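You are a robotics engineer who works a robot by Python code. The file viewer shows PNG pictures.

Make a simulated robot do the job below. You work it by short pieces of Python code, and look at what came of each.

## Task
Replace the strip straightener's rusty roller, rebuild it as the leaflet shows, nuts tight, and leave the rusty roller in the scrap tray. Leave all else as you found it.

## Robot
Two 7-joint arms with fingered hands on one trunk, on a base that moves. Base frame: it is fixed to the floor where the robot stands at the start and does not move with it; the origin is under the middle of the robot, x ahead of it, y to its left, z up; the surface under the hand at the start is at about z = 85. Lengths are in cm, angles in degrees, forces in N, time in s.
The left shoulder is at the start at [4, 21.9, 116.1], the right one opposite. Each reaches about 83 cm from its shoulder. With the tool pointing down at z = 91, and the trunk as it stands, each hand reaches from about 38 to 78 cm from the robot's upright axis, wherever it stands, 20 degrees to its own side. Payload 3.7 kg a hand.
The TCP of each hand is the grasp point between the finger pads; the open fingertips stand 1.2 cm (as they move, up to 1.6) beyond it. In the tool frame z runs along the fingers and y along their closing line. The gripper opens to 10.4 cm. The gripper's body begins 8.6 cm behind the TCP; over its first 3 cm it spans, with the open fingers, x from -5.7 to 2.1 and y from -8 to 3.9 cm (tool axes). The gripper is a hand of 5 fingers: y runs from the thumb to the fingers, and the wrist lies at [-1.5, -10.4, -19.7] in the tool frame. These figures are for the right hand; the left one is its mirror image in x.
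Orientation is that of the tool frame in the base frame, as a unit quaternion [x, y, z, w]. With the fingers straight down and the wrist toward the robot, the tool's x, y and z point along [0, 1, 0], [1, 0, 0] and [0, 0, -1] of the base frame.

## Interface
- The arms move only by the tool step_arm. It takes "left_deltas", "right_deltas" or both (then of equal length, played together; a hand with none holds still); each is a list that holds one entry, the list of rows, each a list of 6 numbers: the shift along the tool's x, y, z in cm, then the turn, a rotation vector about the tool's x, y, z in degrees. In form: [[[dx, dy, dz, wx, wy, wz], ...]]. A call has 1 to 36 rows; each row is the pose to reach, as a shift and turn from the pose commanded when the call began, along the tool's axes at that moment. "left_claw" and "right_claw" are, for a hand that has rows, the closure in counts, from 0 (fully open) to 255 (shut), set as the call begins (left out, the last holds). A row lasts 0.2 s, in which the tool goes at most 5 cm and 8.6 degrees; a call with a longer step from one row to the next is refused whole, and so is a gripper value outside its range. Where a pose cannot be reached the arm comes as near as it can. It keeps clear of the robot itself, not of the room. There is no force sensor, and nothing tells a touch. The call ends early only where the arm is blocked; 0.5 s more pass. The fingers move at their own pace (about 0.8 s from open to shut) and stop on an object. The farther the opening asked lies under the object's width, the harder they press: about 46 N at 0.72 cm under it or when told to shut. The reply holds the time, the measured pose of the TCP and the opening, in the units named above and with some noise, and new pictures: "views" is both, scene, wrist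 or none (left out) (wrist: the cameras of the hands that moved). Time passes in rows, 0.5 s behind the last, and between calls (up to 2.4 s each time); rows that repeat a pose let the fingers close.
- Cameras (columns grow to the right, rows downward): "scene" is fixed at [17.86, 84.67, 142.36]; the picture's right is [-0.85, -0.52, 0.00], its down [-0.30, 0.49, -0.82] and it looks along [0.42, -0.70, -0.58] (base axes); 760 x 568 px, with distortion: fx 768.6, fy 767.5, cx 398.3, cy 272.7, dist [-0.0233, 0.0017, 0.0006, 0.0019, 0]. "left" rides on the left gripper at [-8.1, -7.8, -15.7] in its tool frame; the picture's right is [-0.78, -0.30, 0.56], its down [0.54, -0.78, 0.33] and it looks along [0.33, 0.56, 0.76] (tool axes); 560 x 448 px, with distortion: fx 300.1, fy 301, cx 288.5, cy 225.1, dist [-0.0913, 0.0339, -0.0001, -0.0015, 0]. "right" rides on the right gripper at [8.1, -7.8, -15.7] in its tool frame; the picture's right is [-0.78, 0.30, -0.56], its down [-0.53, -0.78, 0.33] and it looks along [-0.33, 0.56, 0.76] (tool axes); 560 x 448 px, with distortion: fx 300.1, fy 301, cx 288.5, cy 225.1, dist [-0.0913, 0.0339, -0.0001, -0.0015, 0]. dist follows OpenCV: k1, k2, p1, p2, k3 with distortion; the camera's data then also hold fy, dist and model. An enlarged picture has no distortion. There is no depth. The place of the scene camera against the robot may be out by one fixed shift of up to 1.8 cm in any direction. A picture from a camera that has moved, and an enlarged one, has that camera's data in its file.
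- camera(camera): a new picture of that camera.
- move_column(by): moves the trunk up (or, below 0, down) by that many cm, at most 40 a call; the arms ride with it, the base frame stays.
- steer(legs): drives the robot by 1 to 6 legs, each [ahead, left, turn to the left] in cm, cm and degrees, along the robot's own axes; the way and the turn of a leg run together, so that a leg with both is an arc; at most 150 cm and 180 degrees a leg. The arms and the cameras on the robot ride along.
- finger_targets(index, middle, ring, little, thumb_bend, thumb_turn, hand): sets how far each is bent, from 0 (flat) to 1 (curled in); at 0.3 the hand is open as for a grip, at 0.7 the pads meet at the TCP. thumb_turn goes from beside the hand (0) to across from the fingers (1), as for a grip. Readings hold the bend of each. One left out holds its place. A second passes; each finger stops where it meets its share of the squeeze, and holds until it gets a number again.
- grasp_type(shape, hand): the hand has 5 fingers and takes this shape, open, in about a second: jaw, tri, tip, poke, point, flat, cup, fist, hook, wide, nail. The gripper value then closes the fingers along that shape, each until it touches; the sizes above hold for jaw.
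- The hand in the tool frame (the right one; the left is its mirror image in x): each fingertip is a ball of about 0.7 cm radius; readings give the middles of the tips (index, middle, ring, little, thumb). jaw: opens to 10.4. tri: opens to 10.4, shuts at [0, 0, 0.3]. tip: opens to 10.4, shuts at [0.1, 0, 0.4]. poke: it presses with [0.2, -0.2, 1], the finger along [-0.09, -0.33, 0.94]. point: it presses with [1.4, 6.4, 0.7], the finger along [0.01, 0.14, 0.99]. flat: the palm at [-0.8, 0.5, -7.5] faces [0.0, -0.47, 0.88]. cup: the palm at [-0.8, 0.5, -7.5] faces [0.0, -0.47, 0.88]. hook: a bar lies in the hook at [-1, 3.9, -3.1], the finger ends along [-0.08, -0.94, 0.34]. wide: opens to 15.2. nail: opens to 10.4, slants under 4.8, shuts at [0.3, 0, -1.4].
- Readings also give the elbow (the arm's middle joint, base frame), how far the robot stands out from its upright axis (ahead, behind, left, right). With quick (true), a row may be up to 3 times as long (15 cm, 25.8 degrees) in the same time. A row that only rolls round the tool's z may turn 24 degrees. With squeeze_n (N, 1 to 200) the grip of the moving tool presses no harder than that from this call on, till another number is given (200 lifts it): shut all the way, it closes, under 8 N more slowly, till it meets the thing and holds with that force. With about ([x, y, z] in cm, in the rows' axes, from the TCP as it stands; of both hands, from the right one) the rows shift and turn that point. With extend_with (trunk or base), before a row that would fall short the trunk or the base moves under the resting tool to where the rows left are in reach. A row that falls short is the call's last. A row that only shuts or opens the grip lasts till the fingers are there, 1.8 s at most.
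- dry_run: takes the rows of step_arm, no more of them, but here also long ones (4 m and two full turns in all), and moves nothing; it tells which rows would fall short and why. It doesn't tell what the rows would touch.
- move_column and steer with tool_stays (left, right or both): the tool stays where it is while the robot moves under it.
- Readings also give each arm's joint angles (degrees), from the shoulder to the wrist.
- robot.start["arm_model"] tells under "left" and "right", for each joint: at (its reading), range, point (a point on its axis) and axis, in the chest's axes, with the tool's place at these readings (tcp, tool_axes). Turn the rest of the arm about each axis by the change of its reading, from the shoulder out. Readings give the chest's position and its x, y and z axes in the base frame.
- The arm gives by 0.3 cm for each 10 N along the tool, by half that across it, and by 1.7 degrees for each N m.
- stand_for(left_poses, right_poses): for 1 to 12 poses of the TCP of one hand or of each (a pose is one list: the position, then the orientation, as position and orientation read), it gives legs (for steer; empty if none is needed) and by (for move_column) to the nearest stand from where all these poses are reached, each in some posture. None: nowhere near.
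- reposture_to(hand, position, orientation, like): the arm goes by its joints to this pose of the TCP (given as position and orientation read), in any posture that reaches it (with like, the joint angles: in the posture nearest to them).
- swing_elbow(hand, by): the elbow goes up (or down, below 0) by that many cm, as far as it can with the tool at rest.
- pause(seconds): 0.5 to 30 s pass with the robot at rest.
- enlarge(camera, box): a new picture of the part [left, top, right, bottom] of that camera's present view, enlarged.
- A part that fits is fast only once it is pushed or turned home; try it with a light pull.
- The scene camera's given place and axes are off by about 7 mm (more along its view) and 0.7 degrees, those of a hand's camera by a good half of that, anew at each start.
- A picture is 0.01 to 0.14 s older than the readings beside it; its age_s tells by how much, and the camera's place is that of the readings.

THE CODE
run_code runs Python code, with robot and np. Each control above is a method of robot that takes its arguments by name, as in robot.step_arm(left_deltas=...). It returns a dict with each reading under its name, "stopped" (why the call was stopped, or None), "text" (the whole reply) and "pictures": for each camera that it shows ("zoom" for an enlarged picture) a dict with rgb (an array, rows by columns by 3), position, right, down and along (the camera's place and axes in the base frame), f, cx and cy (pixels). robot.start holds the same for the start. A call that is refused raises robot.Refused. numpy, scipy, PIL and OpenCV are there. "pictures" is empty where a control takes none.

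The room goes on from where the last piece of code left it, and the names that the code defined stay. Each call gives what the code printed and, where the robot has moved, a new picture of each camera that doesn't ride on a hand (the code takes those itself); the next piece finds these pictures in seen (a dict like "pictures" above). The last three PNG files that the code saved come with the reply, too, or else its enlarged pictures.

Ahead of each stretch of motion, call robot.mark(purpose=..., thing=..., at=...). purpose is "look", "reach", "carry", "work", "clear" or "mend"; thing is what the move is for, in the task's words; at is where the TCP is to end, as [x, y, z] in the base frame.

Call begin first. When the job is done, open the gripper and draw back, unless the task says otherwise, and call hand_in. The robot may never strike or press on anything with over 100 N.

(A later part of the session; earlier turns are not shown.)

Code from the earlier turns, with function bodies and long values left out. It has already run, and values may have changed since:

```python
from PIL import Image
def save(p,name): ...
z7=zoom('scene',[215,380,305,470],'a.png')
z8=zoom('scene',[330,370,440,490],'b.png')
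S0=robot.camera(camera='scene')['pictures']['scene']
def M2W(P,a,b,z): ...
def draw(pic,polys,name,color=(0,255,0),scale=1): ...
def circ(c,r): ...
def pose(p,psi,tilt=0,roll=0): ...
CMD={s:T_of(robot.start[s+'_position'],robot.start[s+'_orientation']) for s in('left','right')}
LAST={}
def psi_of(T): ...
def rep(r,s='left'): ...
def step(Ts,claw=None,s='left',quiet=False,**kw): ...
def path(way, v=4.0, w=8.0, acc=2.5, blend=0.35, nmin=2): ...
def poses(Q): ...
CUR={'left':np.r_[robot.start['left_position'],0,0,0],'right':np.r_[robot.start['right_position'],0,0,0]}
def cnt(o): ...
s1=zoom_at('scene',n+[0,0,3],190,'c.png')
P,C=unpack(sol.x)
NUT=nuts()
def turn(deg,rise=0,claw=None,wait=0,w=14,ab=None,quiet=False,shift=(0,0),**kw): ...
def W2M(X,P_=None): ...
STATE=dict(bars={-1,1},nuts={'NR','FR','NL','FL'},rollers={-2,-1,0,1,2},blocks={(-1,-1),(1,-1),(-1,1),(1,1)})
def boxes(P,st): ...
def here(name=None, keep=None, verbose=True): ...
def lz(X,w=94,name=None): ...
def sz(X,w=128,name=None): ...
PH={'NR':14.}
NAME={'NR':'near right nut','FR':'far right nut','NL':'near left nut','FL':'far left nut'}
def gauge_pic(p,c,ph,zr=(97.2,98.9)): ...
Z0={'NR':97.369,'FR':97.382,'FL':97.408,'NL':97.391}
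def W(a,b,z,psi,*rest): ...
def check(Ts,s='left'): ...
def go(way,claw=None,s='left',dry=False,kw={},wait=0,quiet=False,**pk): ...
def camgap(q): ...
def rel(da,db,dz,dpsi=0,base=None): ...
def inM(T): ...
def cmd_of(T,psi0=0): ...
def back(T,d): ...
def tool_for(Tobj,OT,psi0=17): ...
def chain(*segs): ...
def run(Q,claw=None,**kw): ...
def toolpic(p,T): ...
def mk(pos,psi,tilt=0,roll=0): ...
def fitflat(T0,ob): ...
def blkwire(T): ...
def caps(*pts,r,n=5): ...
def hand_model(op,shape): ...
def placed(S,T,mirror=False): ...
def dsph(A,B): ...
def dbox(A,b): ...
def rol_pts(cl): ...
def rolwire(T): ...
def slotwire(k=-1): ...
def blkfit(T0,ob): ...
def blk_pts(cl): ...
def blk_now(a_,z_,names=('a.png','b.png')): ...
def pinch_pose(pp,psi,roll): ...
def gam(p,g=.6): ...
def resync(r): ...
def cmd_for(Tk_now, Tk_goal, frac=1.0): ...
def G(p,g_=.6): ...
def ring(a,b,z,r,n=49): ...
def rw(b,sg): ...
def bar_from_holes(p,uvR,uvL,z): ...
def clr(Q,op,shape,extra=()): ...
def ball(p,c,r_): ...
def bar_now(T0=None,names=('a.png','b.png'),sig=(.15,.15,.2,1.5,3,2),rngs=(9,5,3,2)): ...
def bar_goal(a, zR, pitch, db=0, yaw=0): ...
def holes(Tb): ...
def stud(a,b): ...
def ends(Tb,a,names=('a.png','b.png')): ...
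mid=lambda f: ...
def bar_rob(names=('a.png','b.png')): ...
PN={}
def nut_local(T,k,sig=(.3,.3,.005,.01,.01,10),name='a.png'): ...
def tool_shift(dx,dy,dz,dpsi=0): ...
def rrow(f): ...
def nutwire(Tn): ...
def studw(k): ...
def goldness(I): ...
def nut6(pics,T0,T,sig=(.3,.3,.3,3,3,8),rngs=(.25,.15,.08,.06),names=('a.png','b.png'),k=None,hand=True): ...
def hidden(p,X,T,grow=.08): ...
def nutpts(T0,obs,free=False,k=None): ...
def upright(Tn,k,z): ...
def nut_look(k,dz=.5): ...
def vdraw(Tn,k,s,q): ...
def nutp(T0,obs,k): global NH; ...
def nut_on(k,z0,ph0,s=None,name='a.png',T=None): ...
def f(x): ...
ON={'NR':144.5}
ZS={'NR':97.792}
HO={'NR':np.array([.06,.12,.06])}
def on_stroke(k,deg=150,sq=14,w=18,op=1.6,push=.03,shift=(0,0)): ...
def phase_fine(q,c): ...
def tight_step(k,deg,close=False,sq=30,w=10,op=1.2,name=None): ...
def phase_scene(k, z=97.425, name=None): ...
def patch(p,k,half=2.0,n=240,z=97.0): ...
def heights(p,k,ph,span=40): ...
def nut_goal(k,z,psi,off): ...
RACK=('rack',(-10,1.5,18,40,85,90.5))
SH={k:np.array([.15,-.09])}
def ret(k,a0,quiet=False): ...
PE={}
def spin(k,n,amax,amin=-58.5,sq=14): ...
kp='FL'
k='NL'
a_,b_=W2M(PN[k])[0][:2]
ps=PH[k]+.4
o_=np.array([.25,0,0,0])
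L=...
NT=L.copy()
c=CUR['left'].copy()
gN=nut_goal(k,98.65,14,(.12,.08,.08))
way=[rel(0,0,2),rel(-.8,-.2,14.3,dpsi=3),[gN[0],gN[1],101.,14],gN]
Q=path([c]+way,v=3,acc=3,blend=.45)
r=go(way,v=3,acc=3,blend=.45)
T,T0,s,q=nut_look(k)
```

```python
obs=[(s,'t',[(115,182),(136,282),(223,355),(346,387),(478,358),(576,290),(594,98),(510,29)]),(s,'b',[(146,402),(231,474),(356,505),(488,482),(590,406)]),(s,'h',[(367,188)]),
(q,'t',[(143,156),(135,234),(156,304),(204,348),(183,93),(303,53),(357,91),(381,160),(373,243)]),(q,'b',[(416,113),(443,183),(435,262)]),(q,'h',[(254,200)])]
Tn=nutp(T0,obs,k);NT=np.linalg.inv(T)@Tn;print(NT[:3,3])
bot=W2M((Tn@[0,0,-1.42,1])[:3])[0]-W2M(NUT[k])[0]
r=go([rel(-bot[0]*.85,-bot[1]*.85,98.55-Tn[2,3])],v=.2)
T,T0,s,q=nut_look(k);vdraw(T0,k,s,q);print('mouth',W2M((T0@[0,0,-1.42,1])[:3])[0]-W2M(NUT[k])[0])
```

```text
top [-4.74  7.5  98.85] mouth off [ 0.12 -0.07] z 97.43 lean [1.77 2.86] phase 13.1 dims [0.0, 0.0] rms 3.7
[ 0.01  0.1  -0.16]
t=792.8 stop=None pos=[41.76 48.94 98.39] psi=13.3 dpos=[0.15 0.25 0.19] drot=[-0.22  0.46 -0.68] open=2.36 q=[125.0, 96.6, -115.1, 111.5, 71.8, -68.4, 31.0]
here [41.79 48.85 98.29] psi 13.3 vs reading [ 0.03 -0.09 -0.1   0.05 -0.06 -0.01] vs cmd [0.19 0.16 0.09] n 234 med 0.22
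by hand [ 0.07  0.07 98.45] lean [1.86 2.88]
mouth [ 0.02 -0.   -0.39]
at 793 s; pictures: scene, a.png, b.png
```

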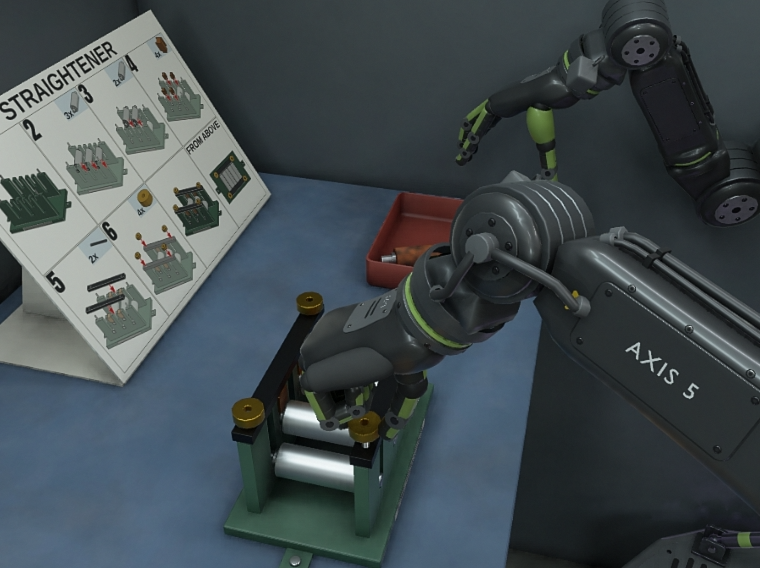

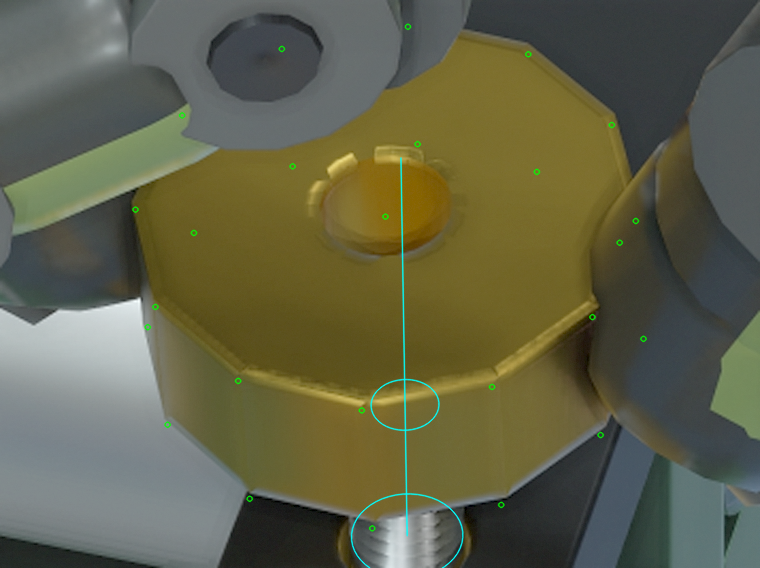

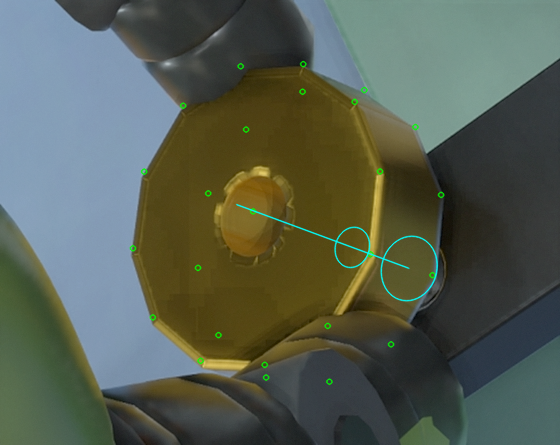

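```python
r=go([rel(-.01,.01,-.25),rel(-.06,-.04,-.66)],v=.18,blend=.3)
T,T0,s,q=nut_look(k);vdraw(T0,k,s,q);print(r['left_fingertips'])
print('stud in tool',(np.linalg.inv(T)@np.r_[NUT[k][:2],97.83,1])[:3])
ph0=phase_scene(k,97.83);g_=sz(NUT[k],128);z0,ql=gauge_pic(g_,NUT[k],ph0,(97.5,98.5));print('phase',ph0,'gauge',z0,ql,'Z0',Z0[k])
```

```text
t=794.3 stop=None pos=[41.75 48.67 97.78] psi=13.3 dpos=[0.19 0.04 0.24] drot=[-0.22  0.46 -0.68] open=2.4 q=[124.2, 96.7, -115.6, 111.7, 71.1, -67.3, 31.4]
here [41.79 48.77 97.65] psi 13.3 vs reading [ 0.04  0.1  -0.13  0.13 -0.06  0.02] vs cmd [0.23 0.14 0.1 ] n 233 med 0.26
by hand [ 0.04 -0.   97.81] lean [1.83 2.8 ]
[[-0.14, 1.74, 0.33], [0.82, -0.17, -5.9], [2.54, -0.41, -6.58], [3.65, -0.57, -7.08], [-0.11, -1.77, 0.23]]
stud in tool [ 0.01  0.06 -0.19]
phase 13.928965284386498 gauge 97.81155220848801 4.650450391846611 Z0 97.391
at 794 s; pictures: scene, a.png, b.png
```

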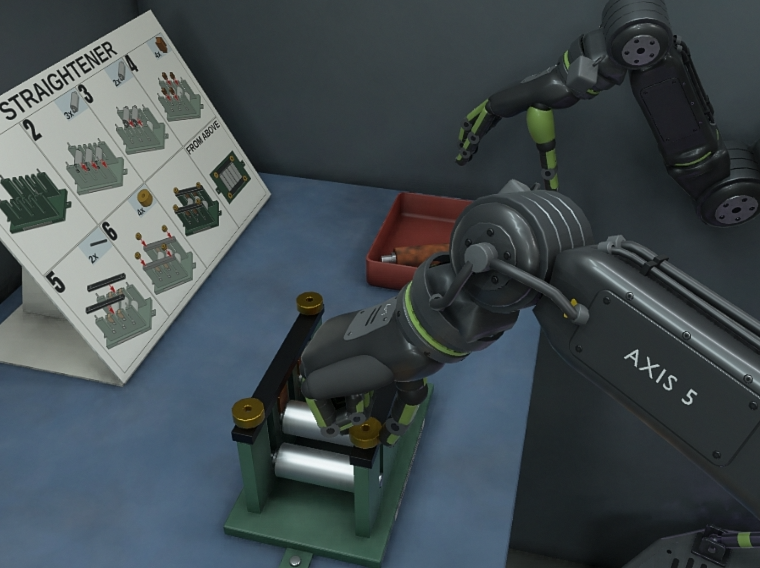

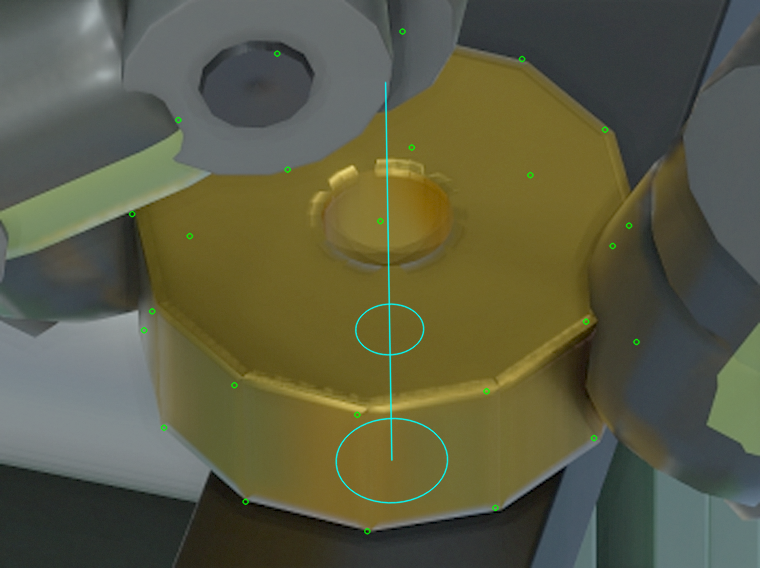

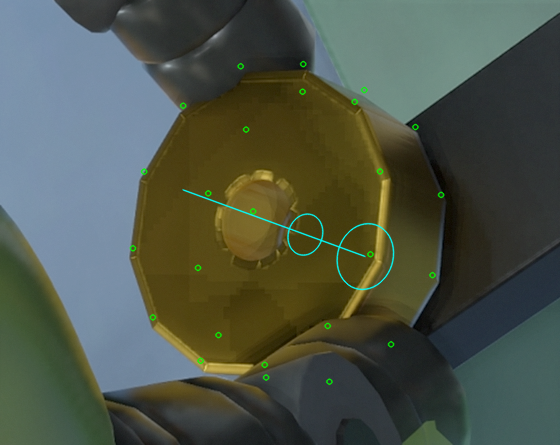

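```python
ON[k]=0;ZS[k]=z0;PH[k]=ph0;HO[k]=np.array([.2,.1,.11]);SH[k]=np.array([.14,.04])
robot.mark(purpose='work',thing=NAME[k],at=[*map(float,NUT[k][:2]),97.6])
r=turn(-63,-.06,w=12);ON[k]=63;PE[k]=(ph0-63)%30;print(r['left_fingertips'][0],r['left_fingertips'][4],'camgap',camgap(r['left_joint angles']))
assert not r['stopped'] and 1.9<r['left_opening']<2.55
T=here();print('stud in tool',(np.linalg.inv(T)@np.r_[NUT[k][:2],97.81,1])[:3])
z,ph,l=ret(k,102);save(LAST['g'],'a.png')
```

```text
t=796.2 stop=None pos=[41.75 48.64 97.74] psi=-49.3 dpos=[0.19 0.01 0.26] drot=[-0.19  0.17 -0.25] open=2.33 q=[119.1, 88.0, -115.1, 84.5, 120.9, -72.4, -56.6]
[-0.12, 1.69, 0.22] [-0.06, -1.8, 0.36] camgap 8.640465113143962
here [41.8  48.74 97.64] psi -49.2 vs reading [ 0.05  0.1  -0.1   0.11 -0.09  0.01] vs cmd [0.24 0.11 0.16] n 137 med 0.20
stud in tool [ 0.07 -0.02 -0.17]
t=799.3 NL on 61 z 97.794 (exp -0.001) q 4.3 phase 13.4 hand 11.8 nut in tool [ 0.    0.02 -0.08] J6 -111.3
at 799 s; pictures: scene, a.png
```

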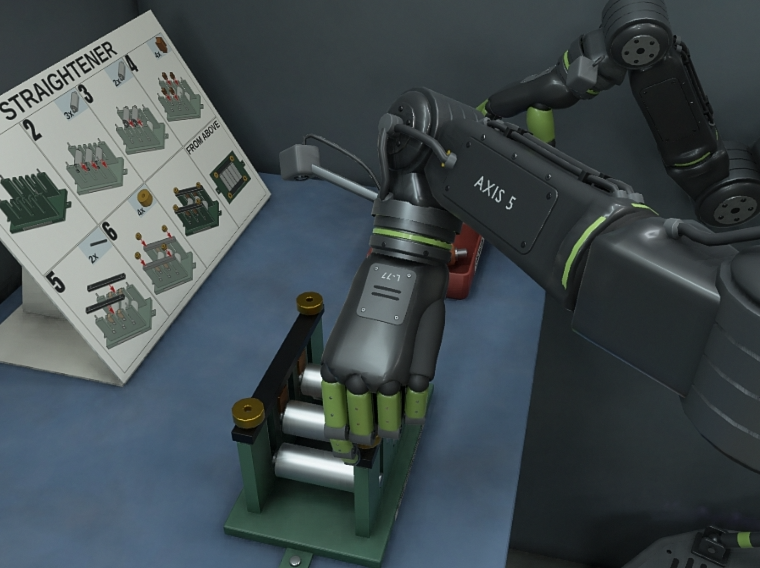

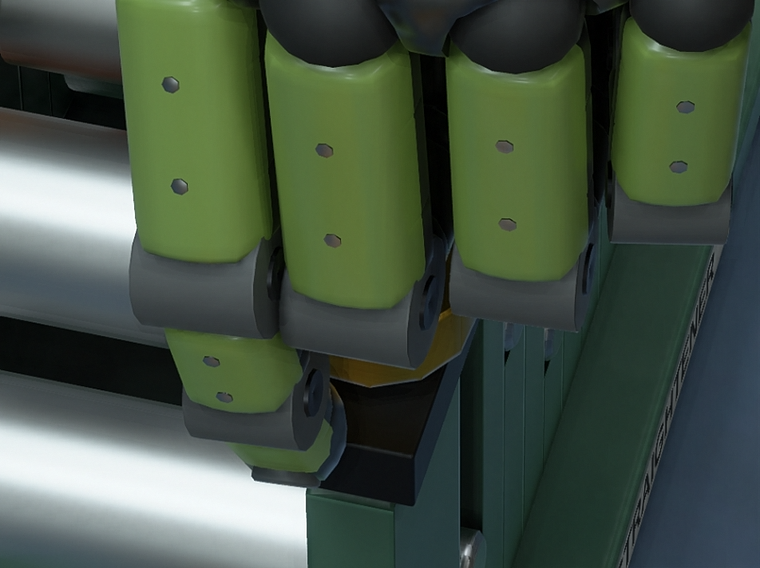

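```python
HO[k][2]=.07
def spin2(k,n,amax,amin,sq):
    for i in range(n):
        if not spin(k,1,amax,amin,sq): return False
        mis=(PH[k]-CUR['left'][3]+.4+15)%30-15
        if abs(mis)>6: print('off the flats by',mis);return False
    return True
print(spin2(k,5,102.5,-51,18))
```

```text
102.0 -> -51.0 -> 101.6    stroke: open 2.15 tips x -0.03,-0.18 dpos [0.22 0.1  0.1 ] lag -0.46 gap 8.4 J6 -73.5
t=805.9 NL on 212 z 97.751 (exp -0.001) q 4.3 phase 11.8 hand 11.3 nut in tool [ 0.01  0.03 -0.04] J6 -113.3
101.6 -> -51.0 -> 100.3    stroke: open 2.23 tips x -0.13,-0.03 dpos [0.14 0.07 0.15] lag -0.36 gap 8.3 J6 -74.0
t=812.4 NL on 364 z 97.710 (exp -0.000) q 4.0 phase 10.1 hand 10.0 nut in tool [-0.04  0.1  -0.04] J6 -115.6
100.3 -> -51.0 -> 100.0    stroke: open 1.93 tips x -0.01,-0.02 dpos [0.26 0.04 0.14] lag -0.57 gap 8.4 J6 -73.8
t=819.4 NL on 512 z 97.669 (exp -0.001) q 4.6 phase 11.7 hand 9.5 nut in tool [-0.04  0.04 -0.02] J6 -115.6
100.0 -> -51.0 -> 102.0    stroke: open 2.14 tips x -0.12,-0.09 dpos [0.16 0.19 0.13] lag -0.46 gap 8.4 J6 -73.2
t=825.9 NL on 661 z 97.628 (exp +0.001) q 3.9 phase 12.7 hand 11.2 nut in tool [-0.05  0.1  -0.09] J6 -115.4
102.0 -> -51.0 -> 101.0    stroke: open 2.26 tips x 0.01,-0.07 dpos [0.23 0.16 0.17] lag -0.36 gap 8.4 J6 -73.0
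t=832.6 NL on 811 z 97.587 (exp +0.000) q 4.2 phase 13.1 hand 10.6 nut in tool [-0.05  0.07 -0.01] J6 -116.1
True
at 833 s; pictures: scene, 1380_zoom.png, 1385_zoom.png, 1386_zoom.png
```

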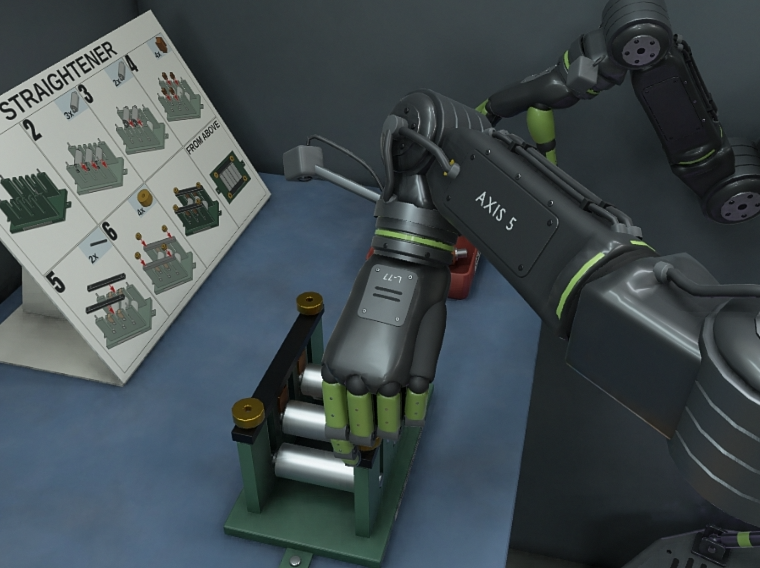

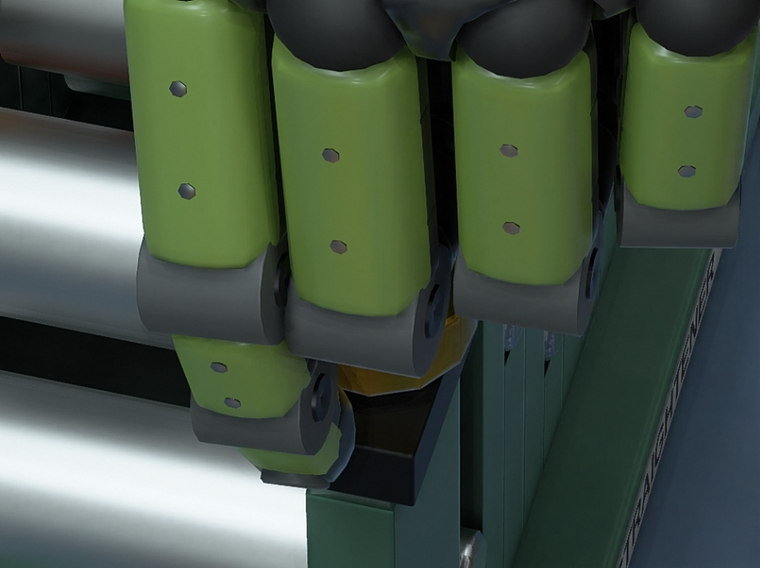

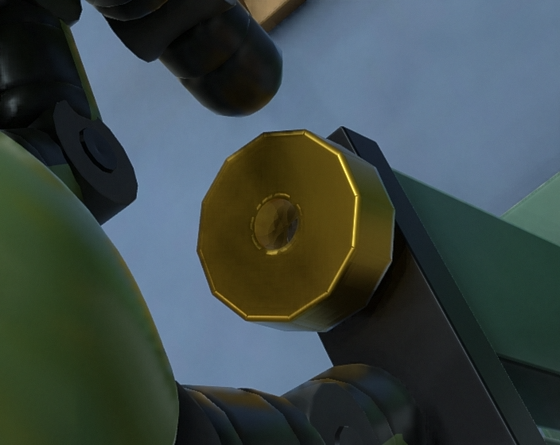

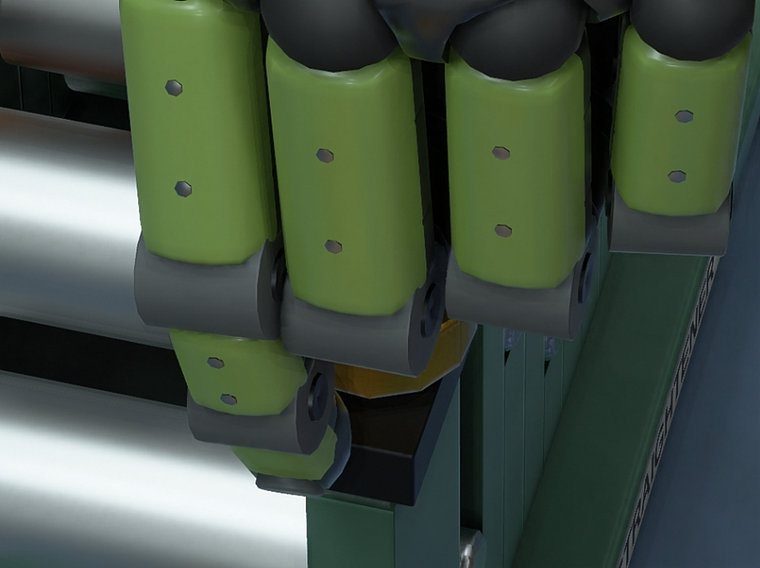

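```python
print(spin2(k,4,99.5,-54,18))
```

```text
101.0 -> -54.0 -> 99.3    stroke: open 2.09 tips x -0.31,-0.17 dpos [0.2  0.15 0.03] lag -0.47 gap 8.0 J6 -74.7
t=839.2 NL on 967 z 97.542 (exp -0.000) q 4.5 phase 6.6 hand 9.0 nut in tool [0.04 0.09 0.01] J6 -115.8
99.3 -> -54.0 -> 94.5    stroke: open 2.2 tips x -0.08,0.04 dpos [0.21 0.18 0.17] lag -0.36 gap 8.1 J6 -74.3
t=845.6 NL on 1118 z 97.501 (exp +0.000) q 4.3 phase 5.5 hand 4.2 nut in tool [-0.01  0.03 -0.02] J6 -115.7
94.5 -> -54.0 -> 98.2    stroke: open 2.08 tips x 0.03,0.1 dpos [ 0.23 -0.02  0.14] lag -0.62 gap 8.0 J6 -74.7
t=852.0 NL on 1266 z 97.460 (exp -0.000) q 4.5 phase 7.4 hand 7.6 nut in tool [0.05 0.05 0.03] J6 -115.3
98.2 -> -54.0 -> 96.4    stroke: open 1.89 tips x -0.43,-0.25 dpos [0.36 0.23 0.3 ] lag -0.83 gap 8.0 J6 -74.0
t=859.1 NL on 1420 z 97.417 (exp +0.000) q 4.3 phase 3.5 hand 6.0 nut in tool [0.03 0.1  0.02] J6 -115.6
True
at 859 s; pictures: scene, 1405_zoom.png, 1410_zoom.png, 1411_zoom.png
```

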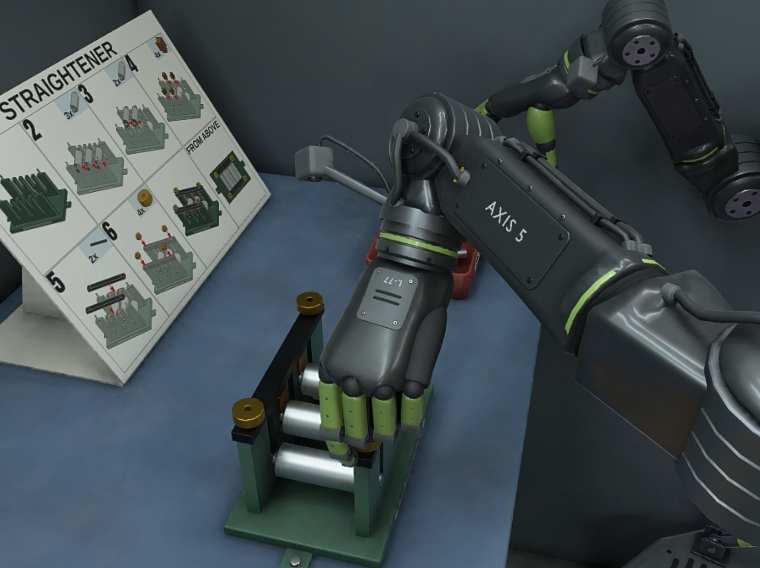

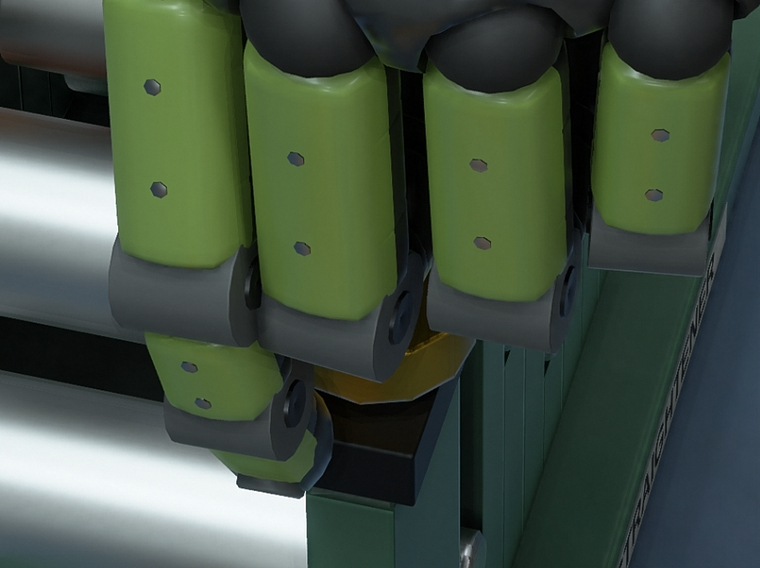

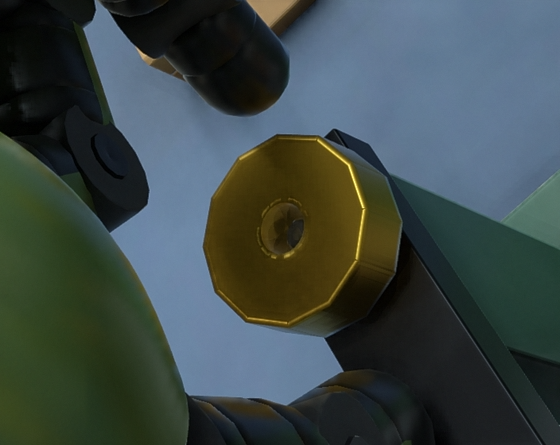

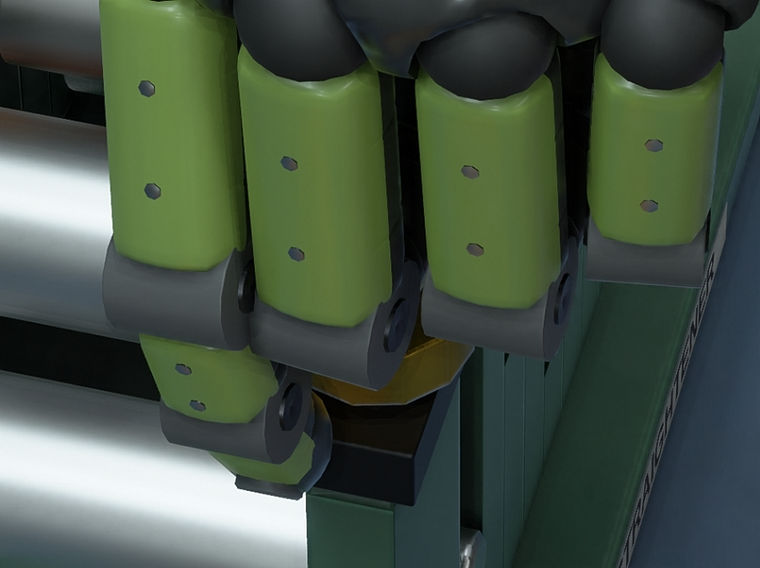

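```python
robot.mark(purpose='work',thing=NAME[k],at=[*map(float,NUT[k][:2]),97.4])
def tight_step(k,deg,close=False,sq=30,w=10,op=1.2,name=None,shift=(0,0)):
    kw=dict(claw=cnt(op),wait=1,squeeze_n=sq) if close else {}
    r=turn(-deg,-deg/3600,w=w,quiet=True,shift=shift,**kw)
    if r['stopped'] or 'out of reach' in r['text']: raise RuntimeError('stop')
    T=here(verbose=False);c=np.r_[NUT[k][:2],97.43];q=lz(c,100);ph=phase_fine(q,c);LAST['q']=q
    lag=(ph-(PH[k]-deg)+8)%30-8;ON[k]+=deg-lag;PH[k]=ph;ft=r['left_fingertips'];l=(np.linalg.inv(T)@np.r_[c,1])[:3]
    rel_=(ph-psi_of(T)+5)%30-5
    print(f"t={r['time_s']} psi {CUR['left'][3]:.1f} (true {psi_of(T):.1f}) nut turned {deg-lag:.1f} of {deg:.0f}; total {ON[k]:.0f}; phase {ph:.1f}; nut-hand {rel_:+.1f}; open {r['left_opening']} tips {ft[0]} {ft[4]} nut in tool {l}")
    if name: draw(G(q,.7),[circ(c,1.28)],name)
    return deg-lag,rel_
d,rl=tight_step(k,98,close=True,sq=40,op=1.0,w=10,name='a.png',shift=tuple(-SH[k]*.7))
n=0
while rl<13 and n<5:
    d,rl=tight_step(k,12,w=6,name='a.png');n+=1
    if d<4: break
print(phase_scene(k,name='b.png'));rep(LAST['r'])
```

```text
t=862.8 psi -1.6 (true -1.7) nut turned 84.7 of 98; total 1505; phase 8.8; nut-hand +10.5; open 2.13 tips [0.0, 1.9, 0.36] [-0.4, -1.39, 0.21] nut in tool [-0.08  0.26 -0.05]
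t=863.9 psi -13.6 (true -13.4) nut turned 11.5 of 12; total 1517; phase 27.3; nut-hand +10.7; open 2.22 tips [0.0, 1.9, 0.36] [-0.26, -1.41, 0.18] nut in tool [-0.02  0.29 -0.04]
t=865.1 psi -25.6 (true -25.8) nut turned 8.6 of 12; total 1525; phase 18.8; nut-hand +14.6; open 2.24 tips [-0.16, 1.87, 0.18] [0.17, -1.31, 0.07] nut in tool [ 0.48  0.32 -0.07]
18.61666932131472
t=865.1 stop=None pos=[41.3  48.51 97.39] psi=-25.7 dpos=[-0.3  -0.13  0.04] drot=[-0.15  0.45 -0.17] open=2.24 q=[73.3, 94.8, -73.2, 97.4, 107.7, -56.8, -27.8]
at 865 s; pictures: scene, a.png, b.png
```

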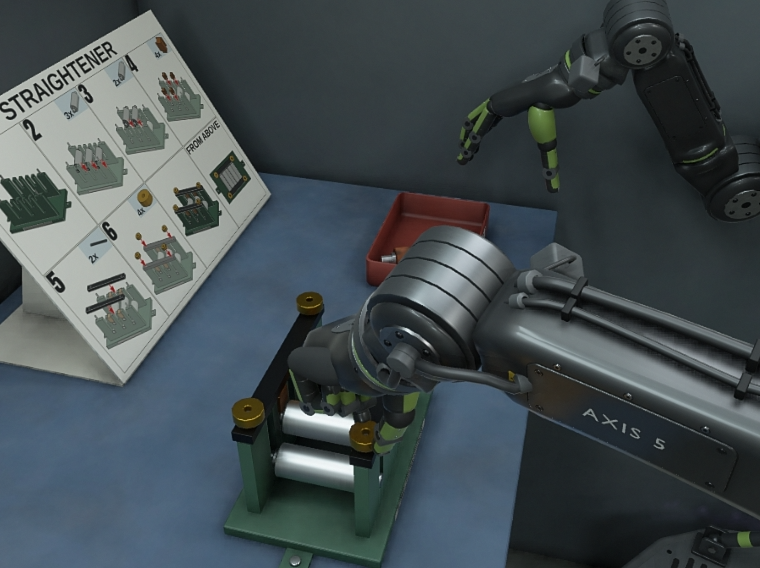

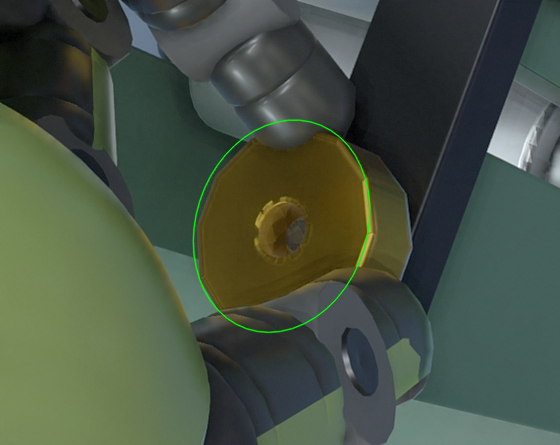

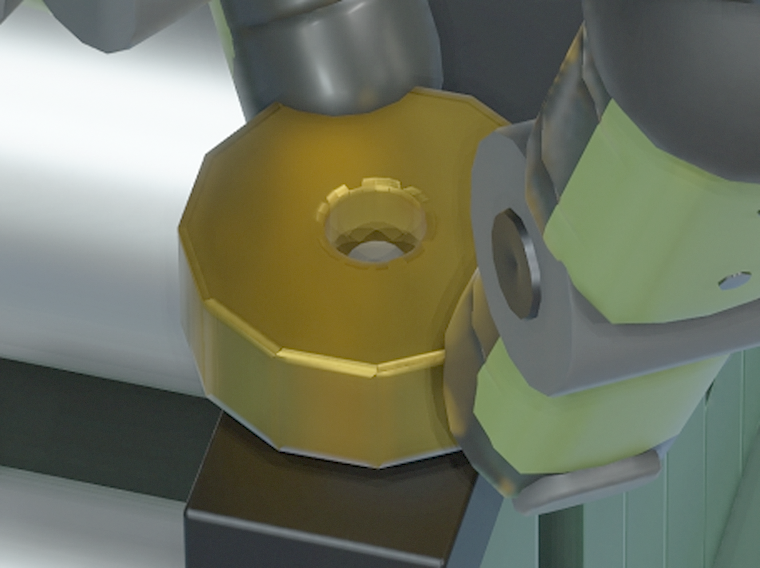

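```python
PE[k]=PH[k];SH[k]=np.array([0,0.]);z,ph,l=ret(k,-8)
robot.mark(purpose='work',thing=NAME[k],at=[*map(float,NUT[k][:2]),97.4])
p0=phase_scene(k)
d,rl=tight_step(k,18,close=True,sq=46,op=1.0,w=4,name='a.png');print(p0,phase_scene(k,name='b.png'));rep(LAST['r'])
```

```text
t=867.1 NL on 1525 z 97.403 (exp +0.015) q 4.6 phase 19.1 hand 21.5 nut in tool [-0.01 -0.07  0.09] J6 -52.3
t=869.6 psi -26.0 (true -25.9) nut turned 0.9 of 18; total 1526; phase 18.2; nut-hand +14.1; open 2.41 tips [-0.03, 2.07, 0.23] [-0.51, -1.19, 0.2] nut in tool [-0.13  0.48 -0.06]
18.846768500137166 18.045432226775176
t=869.6 stop=None pos=[41.47 49.16 97.42] psi=-25.8 dpos=[-0.13  0.52  0.07] drot=[0.33 0.34 0.17] open=2.41 q=[71.9, 94.9, -71.7, 96.9, 107.8, -56.9, -28.6]
at 870 s; pictures: scene, a.png, b.png
```

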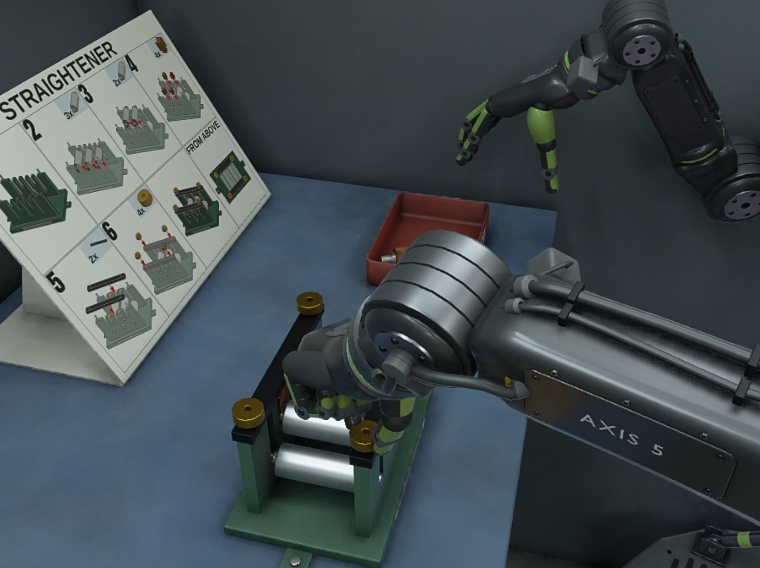

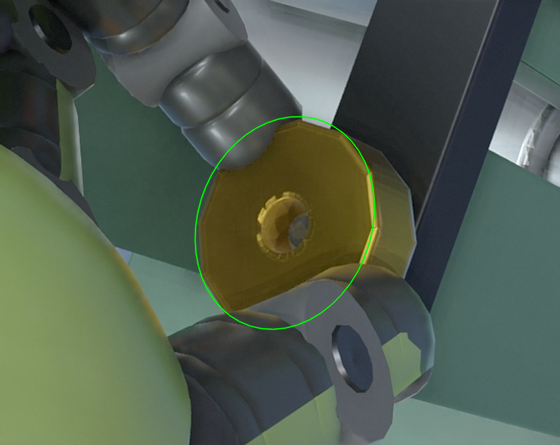

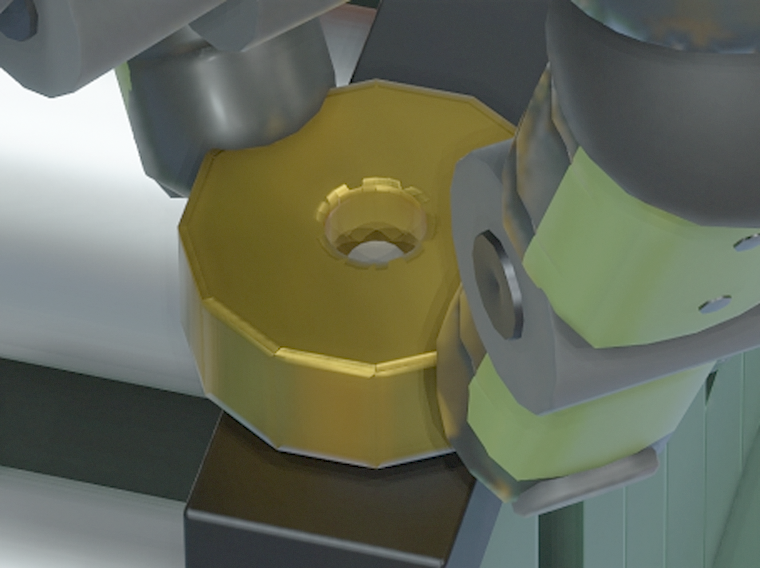

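```python
STATE['nuts'].add('NL');BX=boxes(P,STATE)
print('right elbow',W2M(np.array(LAST['r']['right_elbow'])),LAST['r']['right_joint angles'],LAST['r']['chest position'])
c=CUR['left'].copy()
w1=[rel(0,0,3.5,dpsi=2)];w2=[rel(-2,0,7,dpsi=12),W(-13,7,106,0)]
Q=path([c]+w1+w2,v=3,acc=3,blend=.45);print([(round(float(d[0]),1)) for d in clr(Q,3.9,'tip')],[(round(float(d[0]),1)) for d in clr(Q[2:],10.4,'tip')])
assert go(w1+w2,dry=True,v=3,acc=3,blend=.45)
robot.mark(purpose='clear',thing=NAME['NL'],at=[float(v) for v in w2[-1][:3]])
r=step([CMD['left']],cnt(4.2))
r=go(w1+w2,claw=0,v=3,acc=3,blend=.45,kw=dict(squeeze_n=200))
print(r['left_opening'],W2M(np.array(r['right_elbow'])))
s=sz(M2W(P,0,0,92),300);save(G(s,.65),'a.png')
for k_,p_ in(('NR',s1),('FR',s1),('FL',z7),('NL',z8)):
    ph=phase_scene(k_);print(k_,'phase %.1f'%ph,'now',heights(sz(NUT[k_],128),k_,ph),'as found',heights(p_,k_,2.6))
save(G(robot.camera(camera='left')['pictures']['left'],.7),'b.png')
```

```text
right elbow [[-38.22 -47.78  95.39]] [44.3, -11.9, -36.1, 101.1, -6.1, -109.2, 35.1] [0.14, 0.34, 116.52]
[-0.2, 0.4, 2.5, 4.7, 6.1, 7.1, 8.0, 8.3] [4.0, 5.3, 6.2, 6.8, 7.2, 7.3]
8 every row is in reach
t=870.9 stop=None pos=[41.79 48.79 97.57] psi=-26.5 dpos=[0.19 0.15 0.22] drot=[ 0.23  0.28 -0.5 ] open=4.26 q=[72.1, 94.5, -71.6, 96.6, 108.2, -57.2, -29.0]
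t=872.9 stop=None pos=[ 34.42  45.99 106.26] psi=-0.6 dpos=[0.15 0.15 0.21] drot=[-0.32  0.16 -0.65] open=9.77 q=[78.5, 108.6, -61.6, 120.5, 93.6, -67.3, 14.4]
9.77 [[-38.26 -47.67  95.59]]
NR phase 10.2 now (np.float64(97.237), np.float64(96.74)) as found (np.float64(97.427), np.float64(96.508))
FR phase 11.1 now (np.float64(97.422), np.float64(96.504)) as found (np.float64(97.431), np.float64(96.52))
FL phase 16.5 now (np.float64(97.445), np.float64(96.507)) as found (np.float64(97.447), np.float64(96.518))
NL phase 18.8 now (np.float64(97.435), np.float64(96.495)) as found (np.float64(97.453), np.float64(96.504))
at 874 s; pictures: scene, a.png, b.png
```

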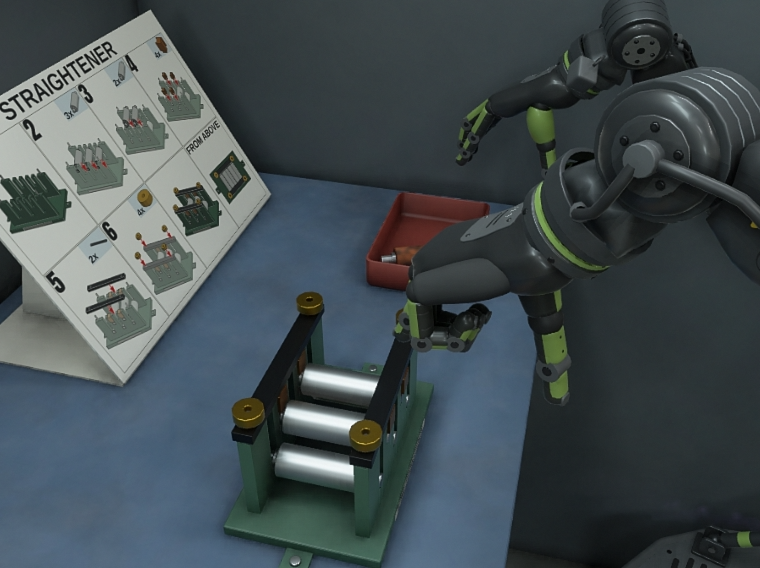

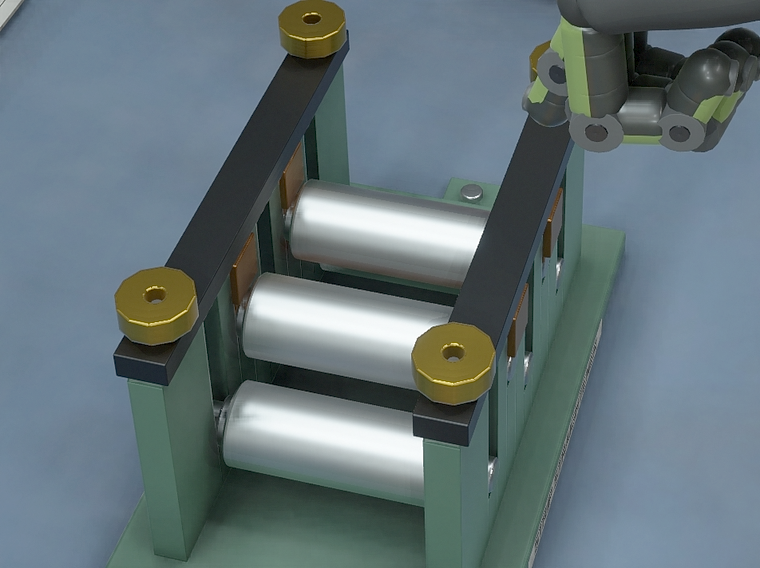

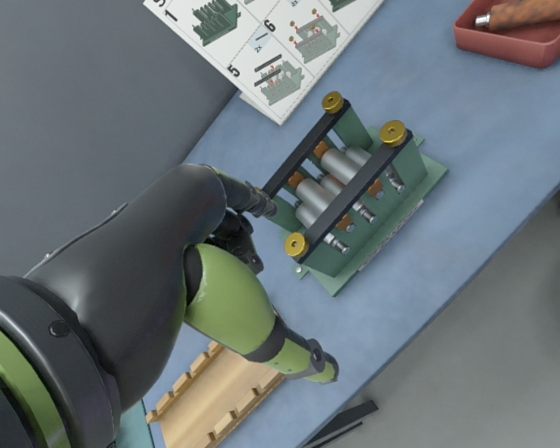

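```python
T=here()
z1=robot.enlarge(camera='left',box=[255,80,455,260])['pictures']['zoom'];save(G(z1,.65),'a.png')
q=lz(NUT['NR'],94);print('NR phase by hand camera',phase_fine(q,np.r_[NUT['NR'][:2],97.42]))
now=robot.camera(camera='scene')['pictures']['scene']
Image.fromarray(np.hstack([S0['rgb'],now['rgb']])).save('b.png')
rc=robot.camera(camera='right')['pictures']['right'];save(G(rc,.7),'c.png')
```

```text
here [ 34.41  46.   106.21] psi -0.7 vs reading [-0.01  0.01 -0.05  0.07  0.08 -0.03] vs cmd [0.14 0.16 0.16] n 222 med 0.25
NR phase by hand camera 8.619926199261993
at 877 s; pictures: a.png, b.png, c.png
```

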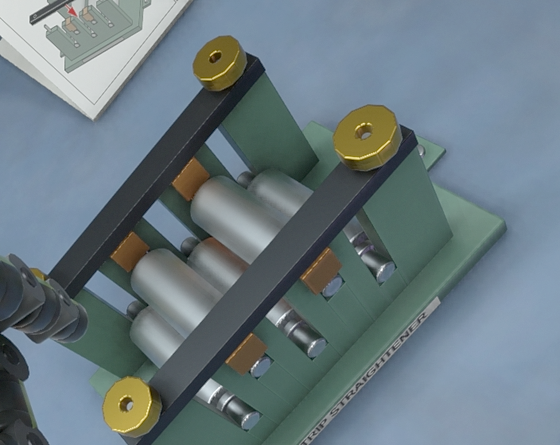

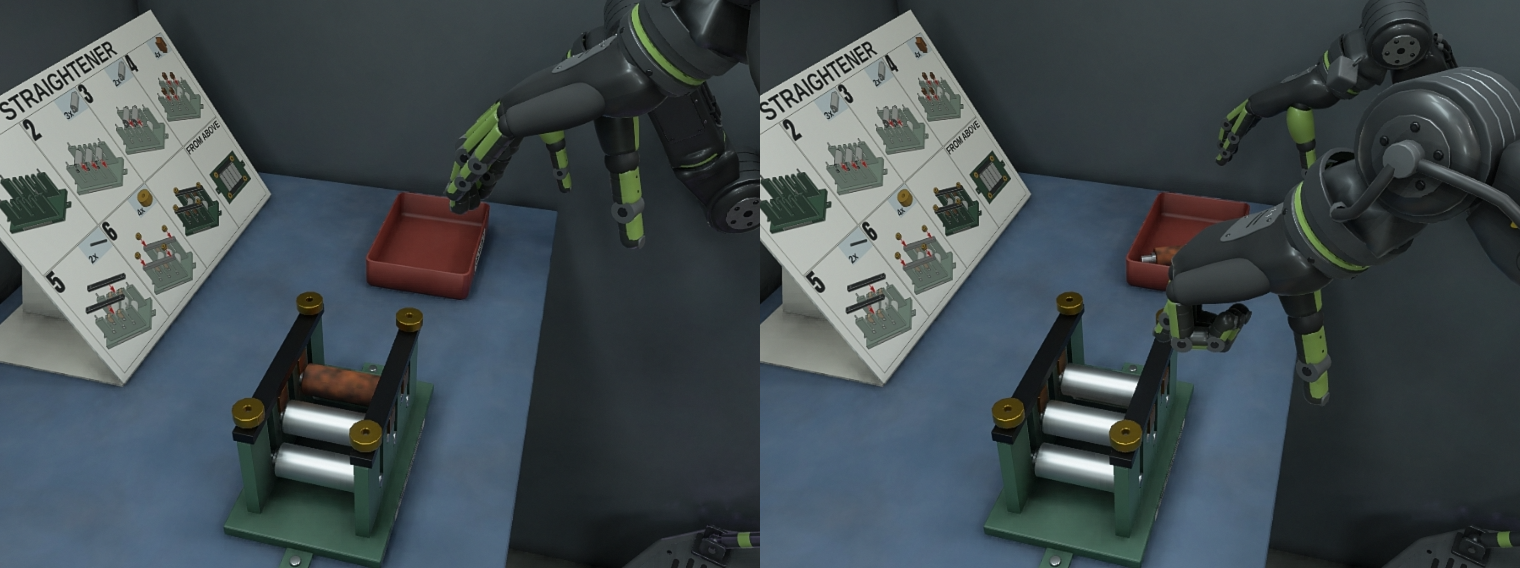

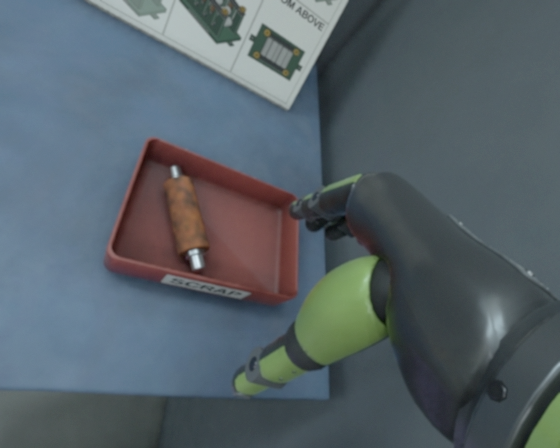

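```python
z1=robot.enlarge(camera='left',box=[305,150,385,214])['pictures']['zoom'];save(G(z1,.65),'a.png')
```

```text
at 879 s; pictures: a.png
```

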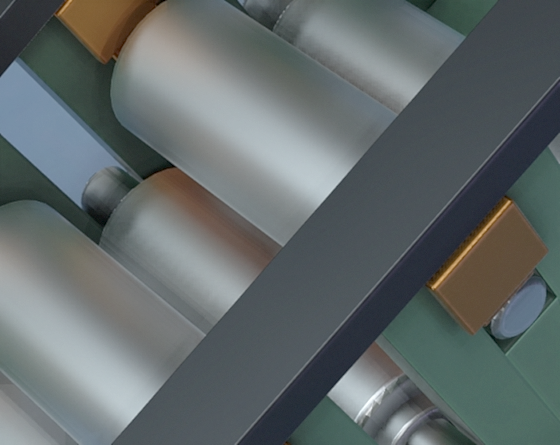

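Request:
hand_in()

```text
Handed in.
```

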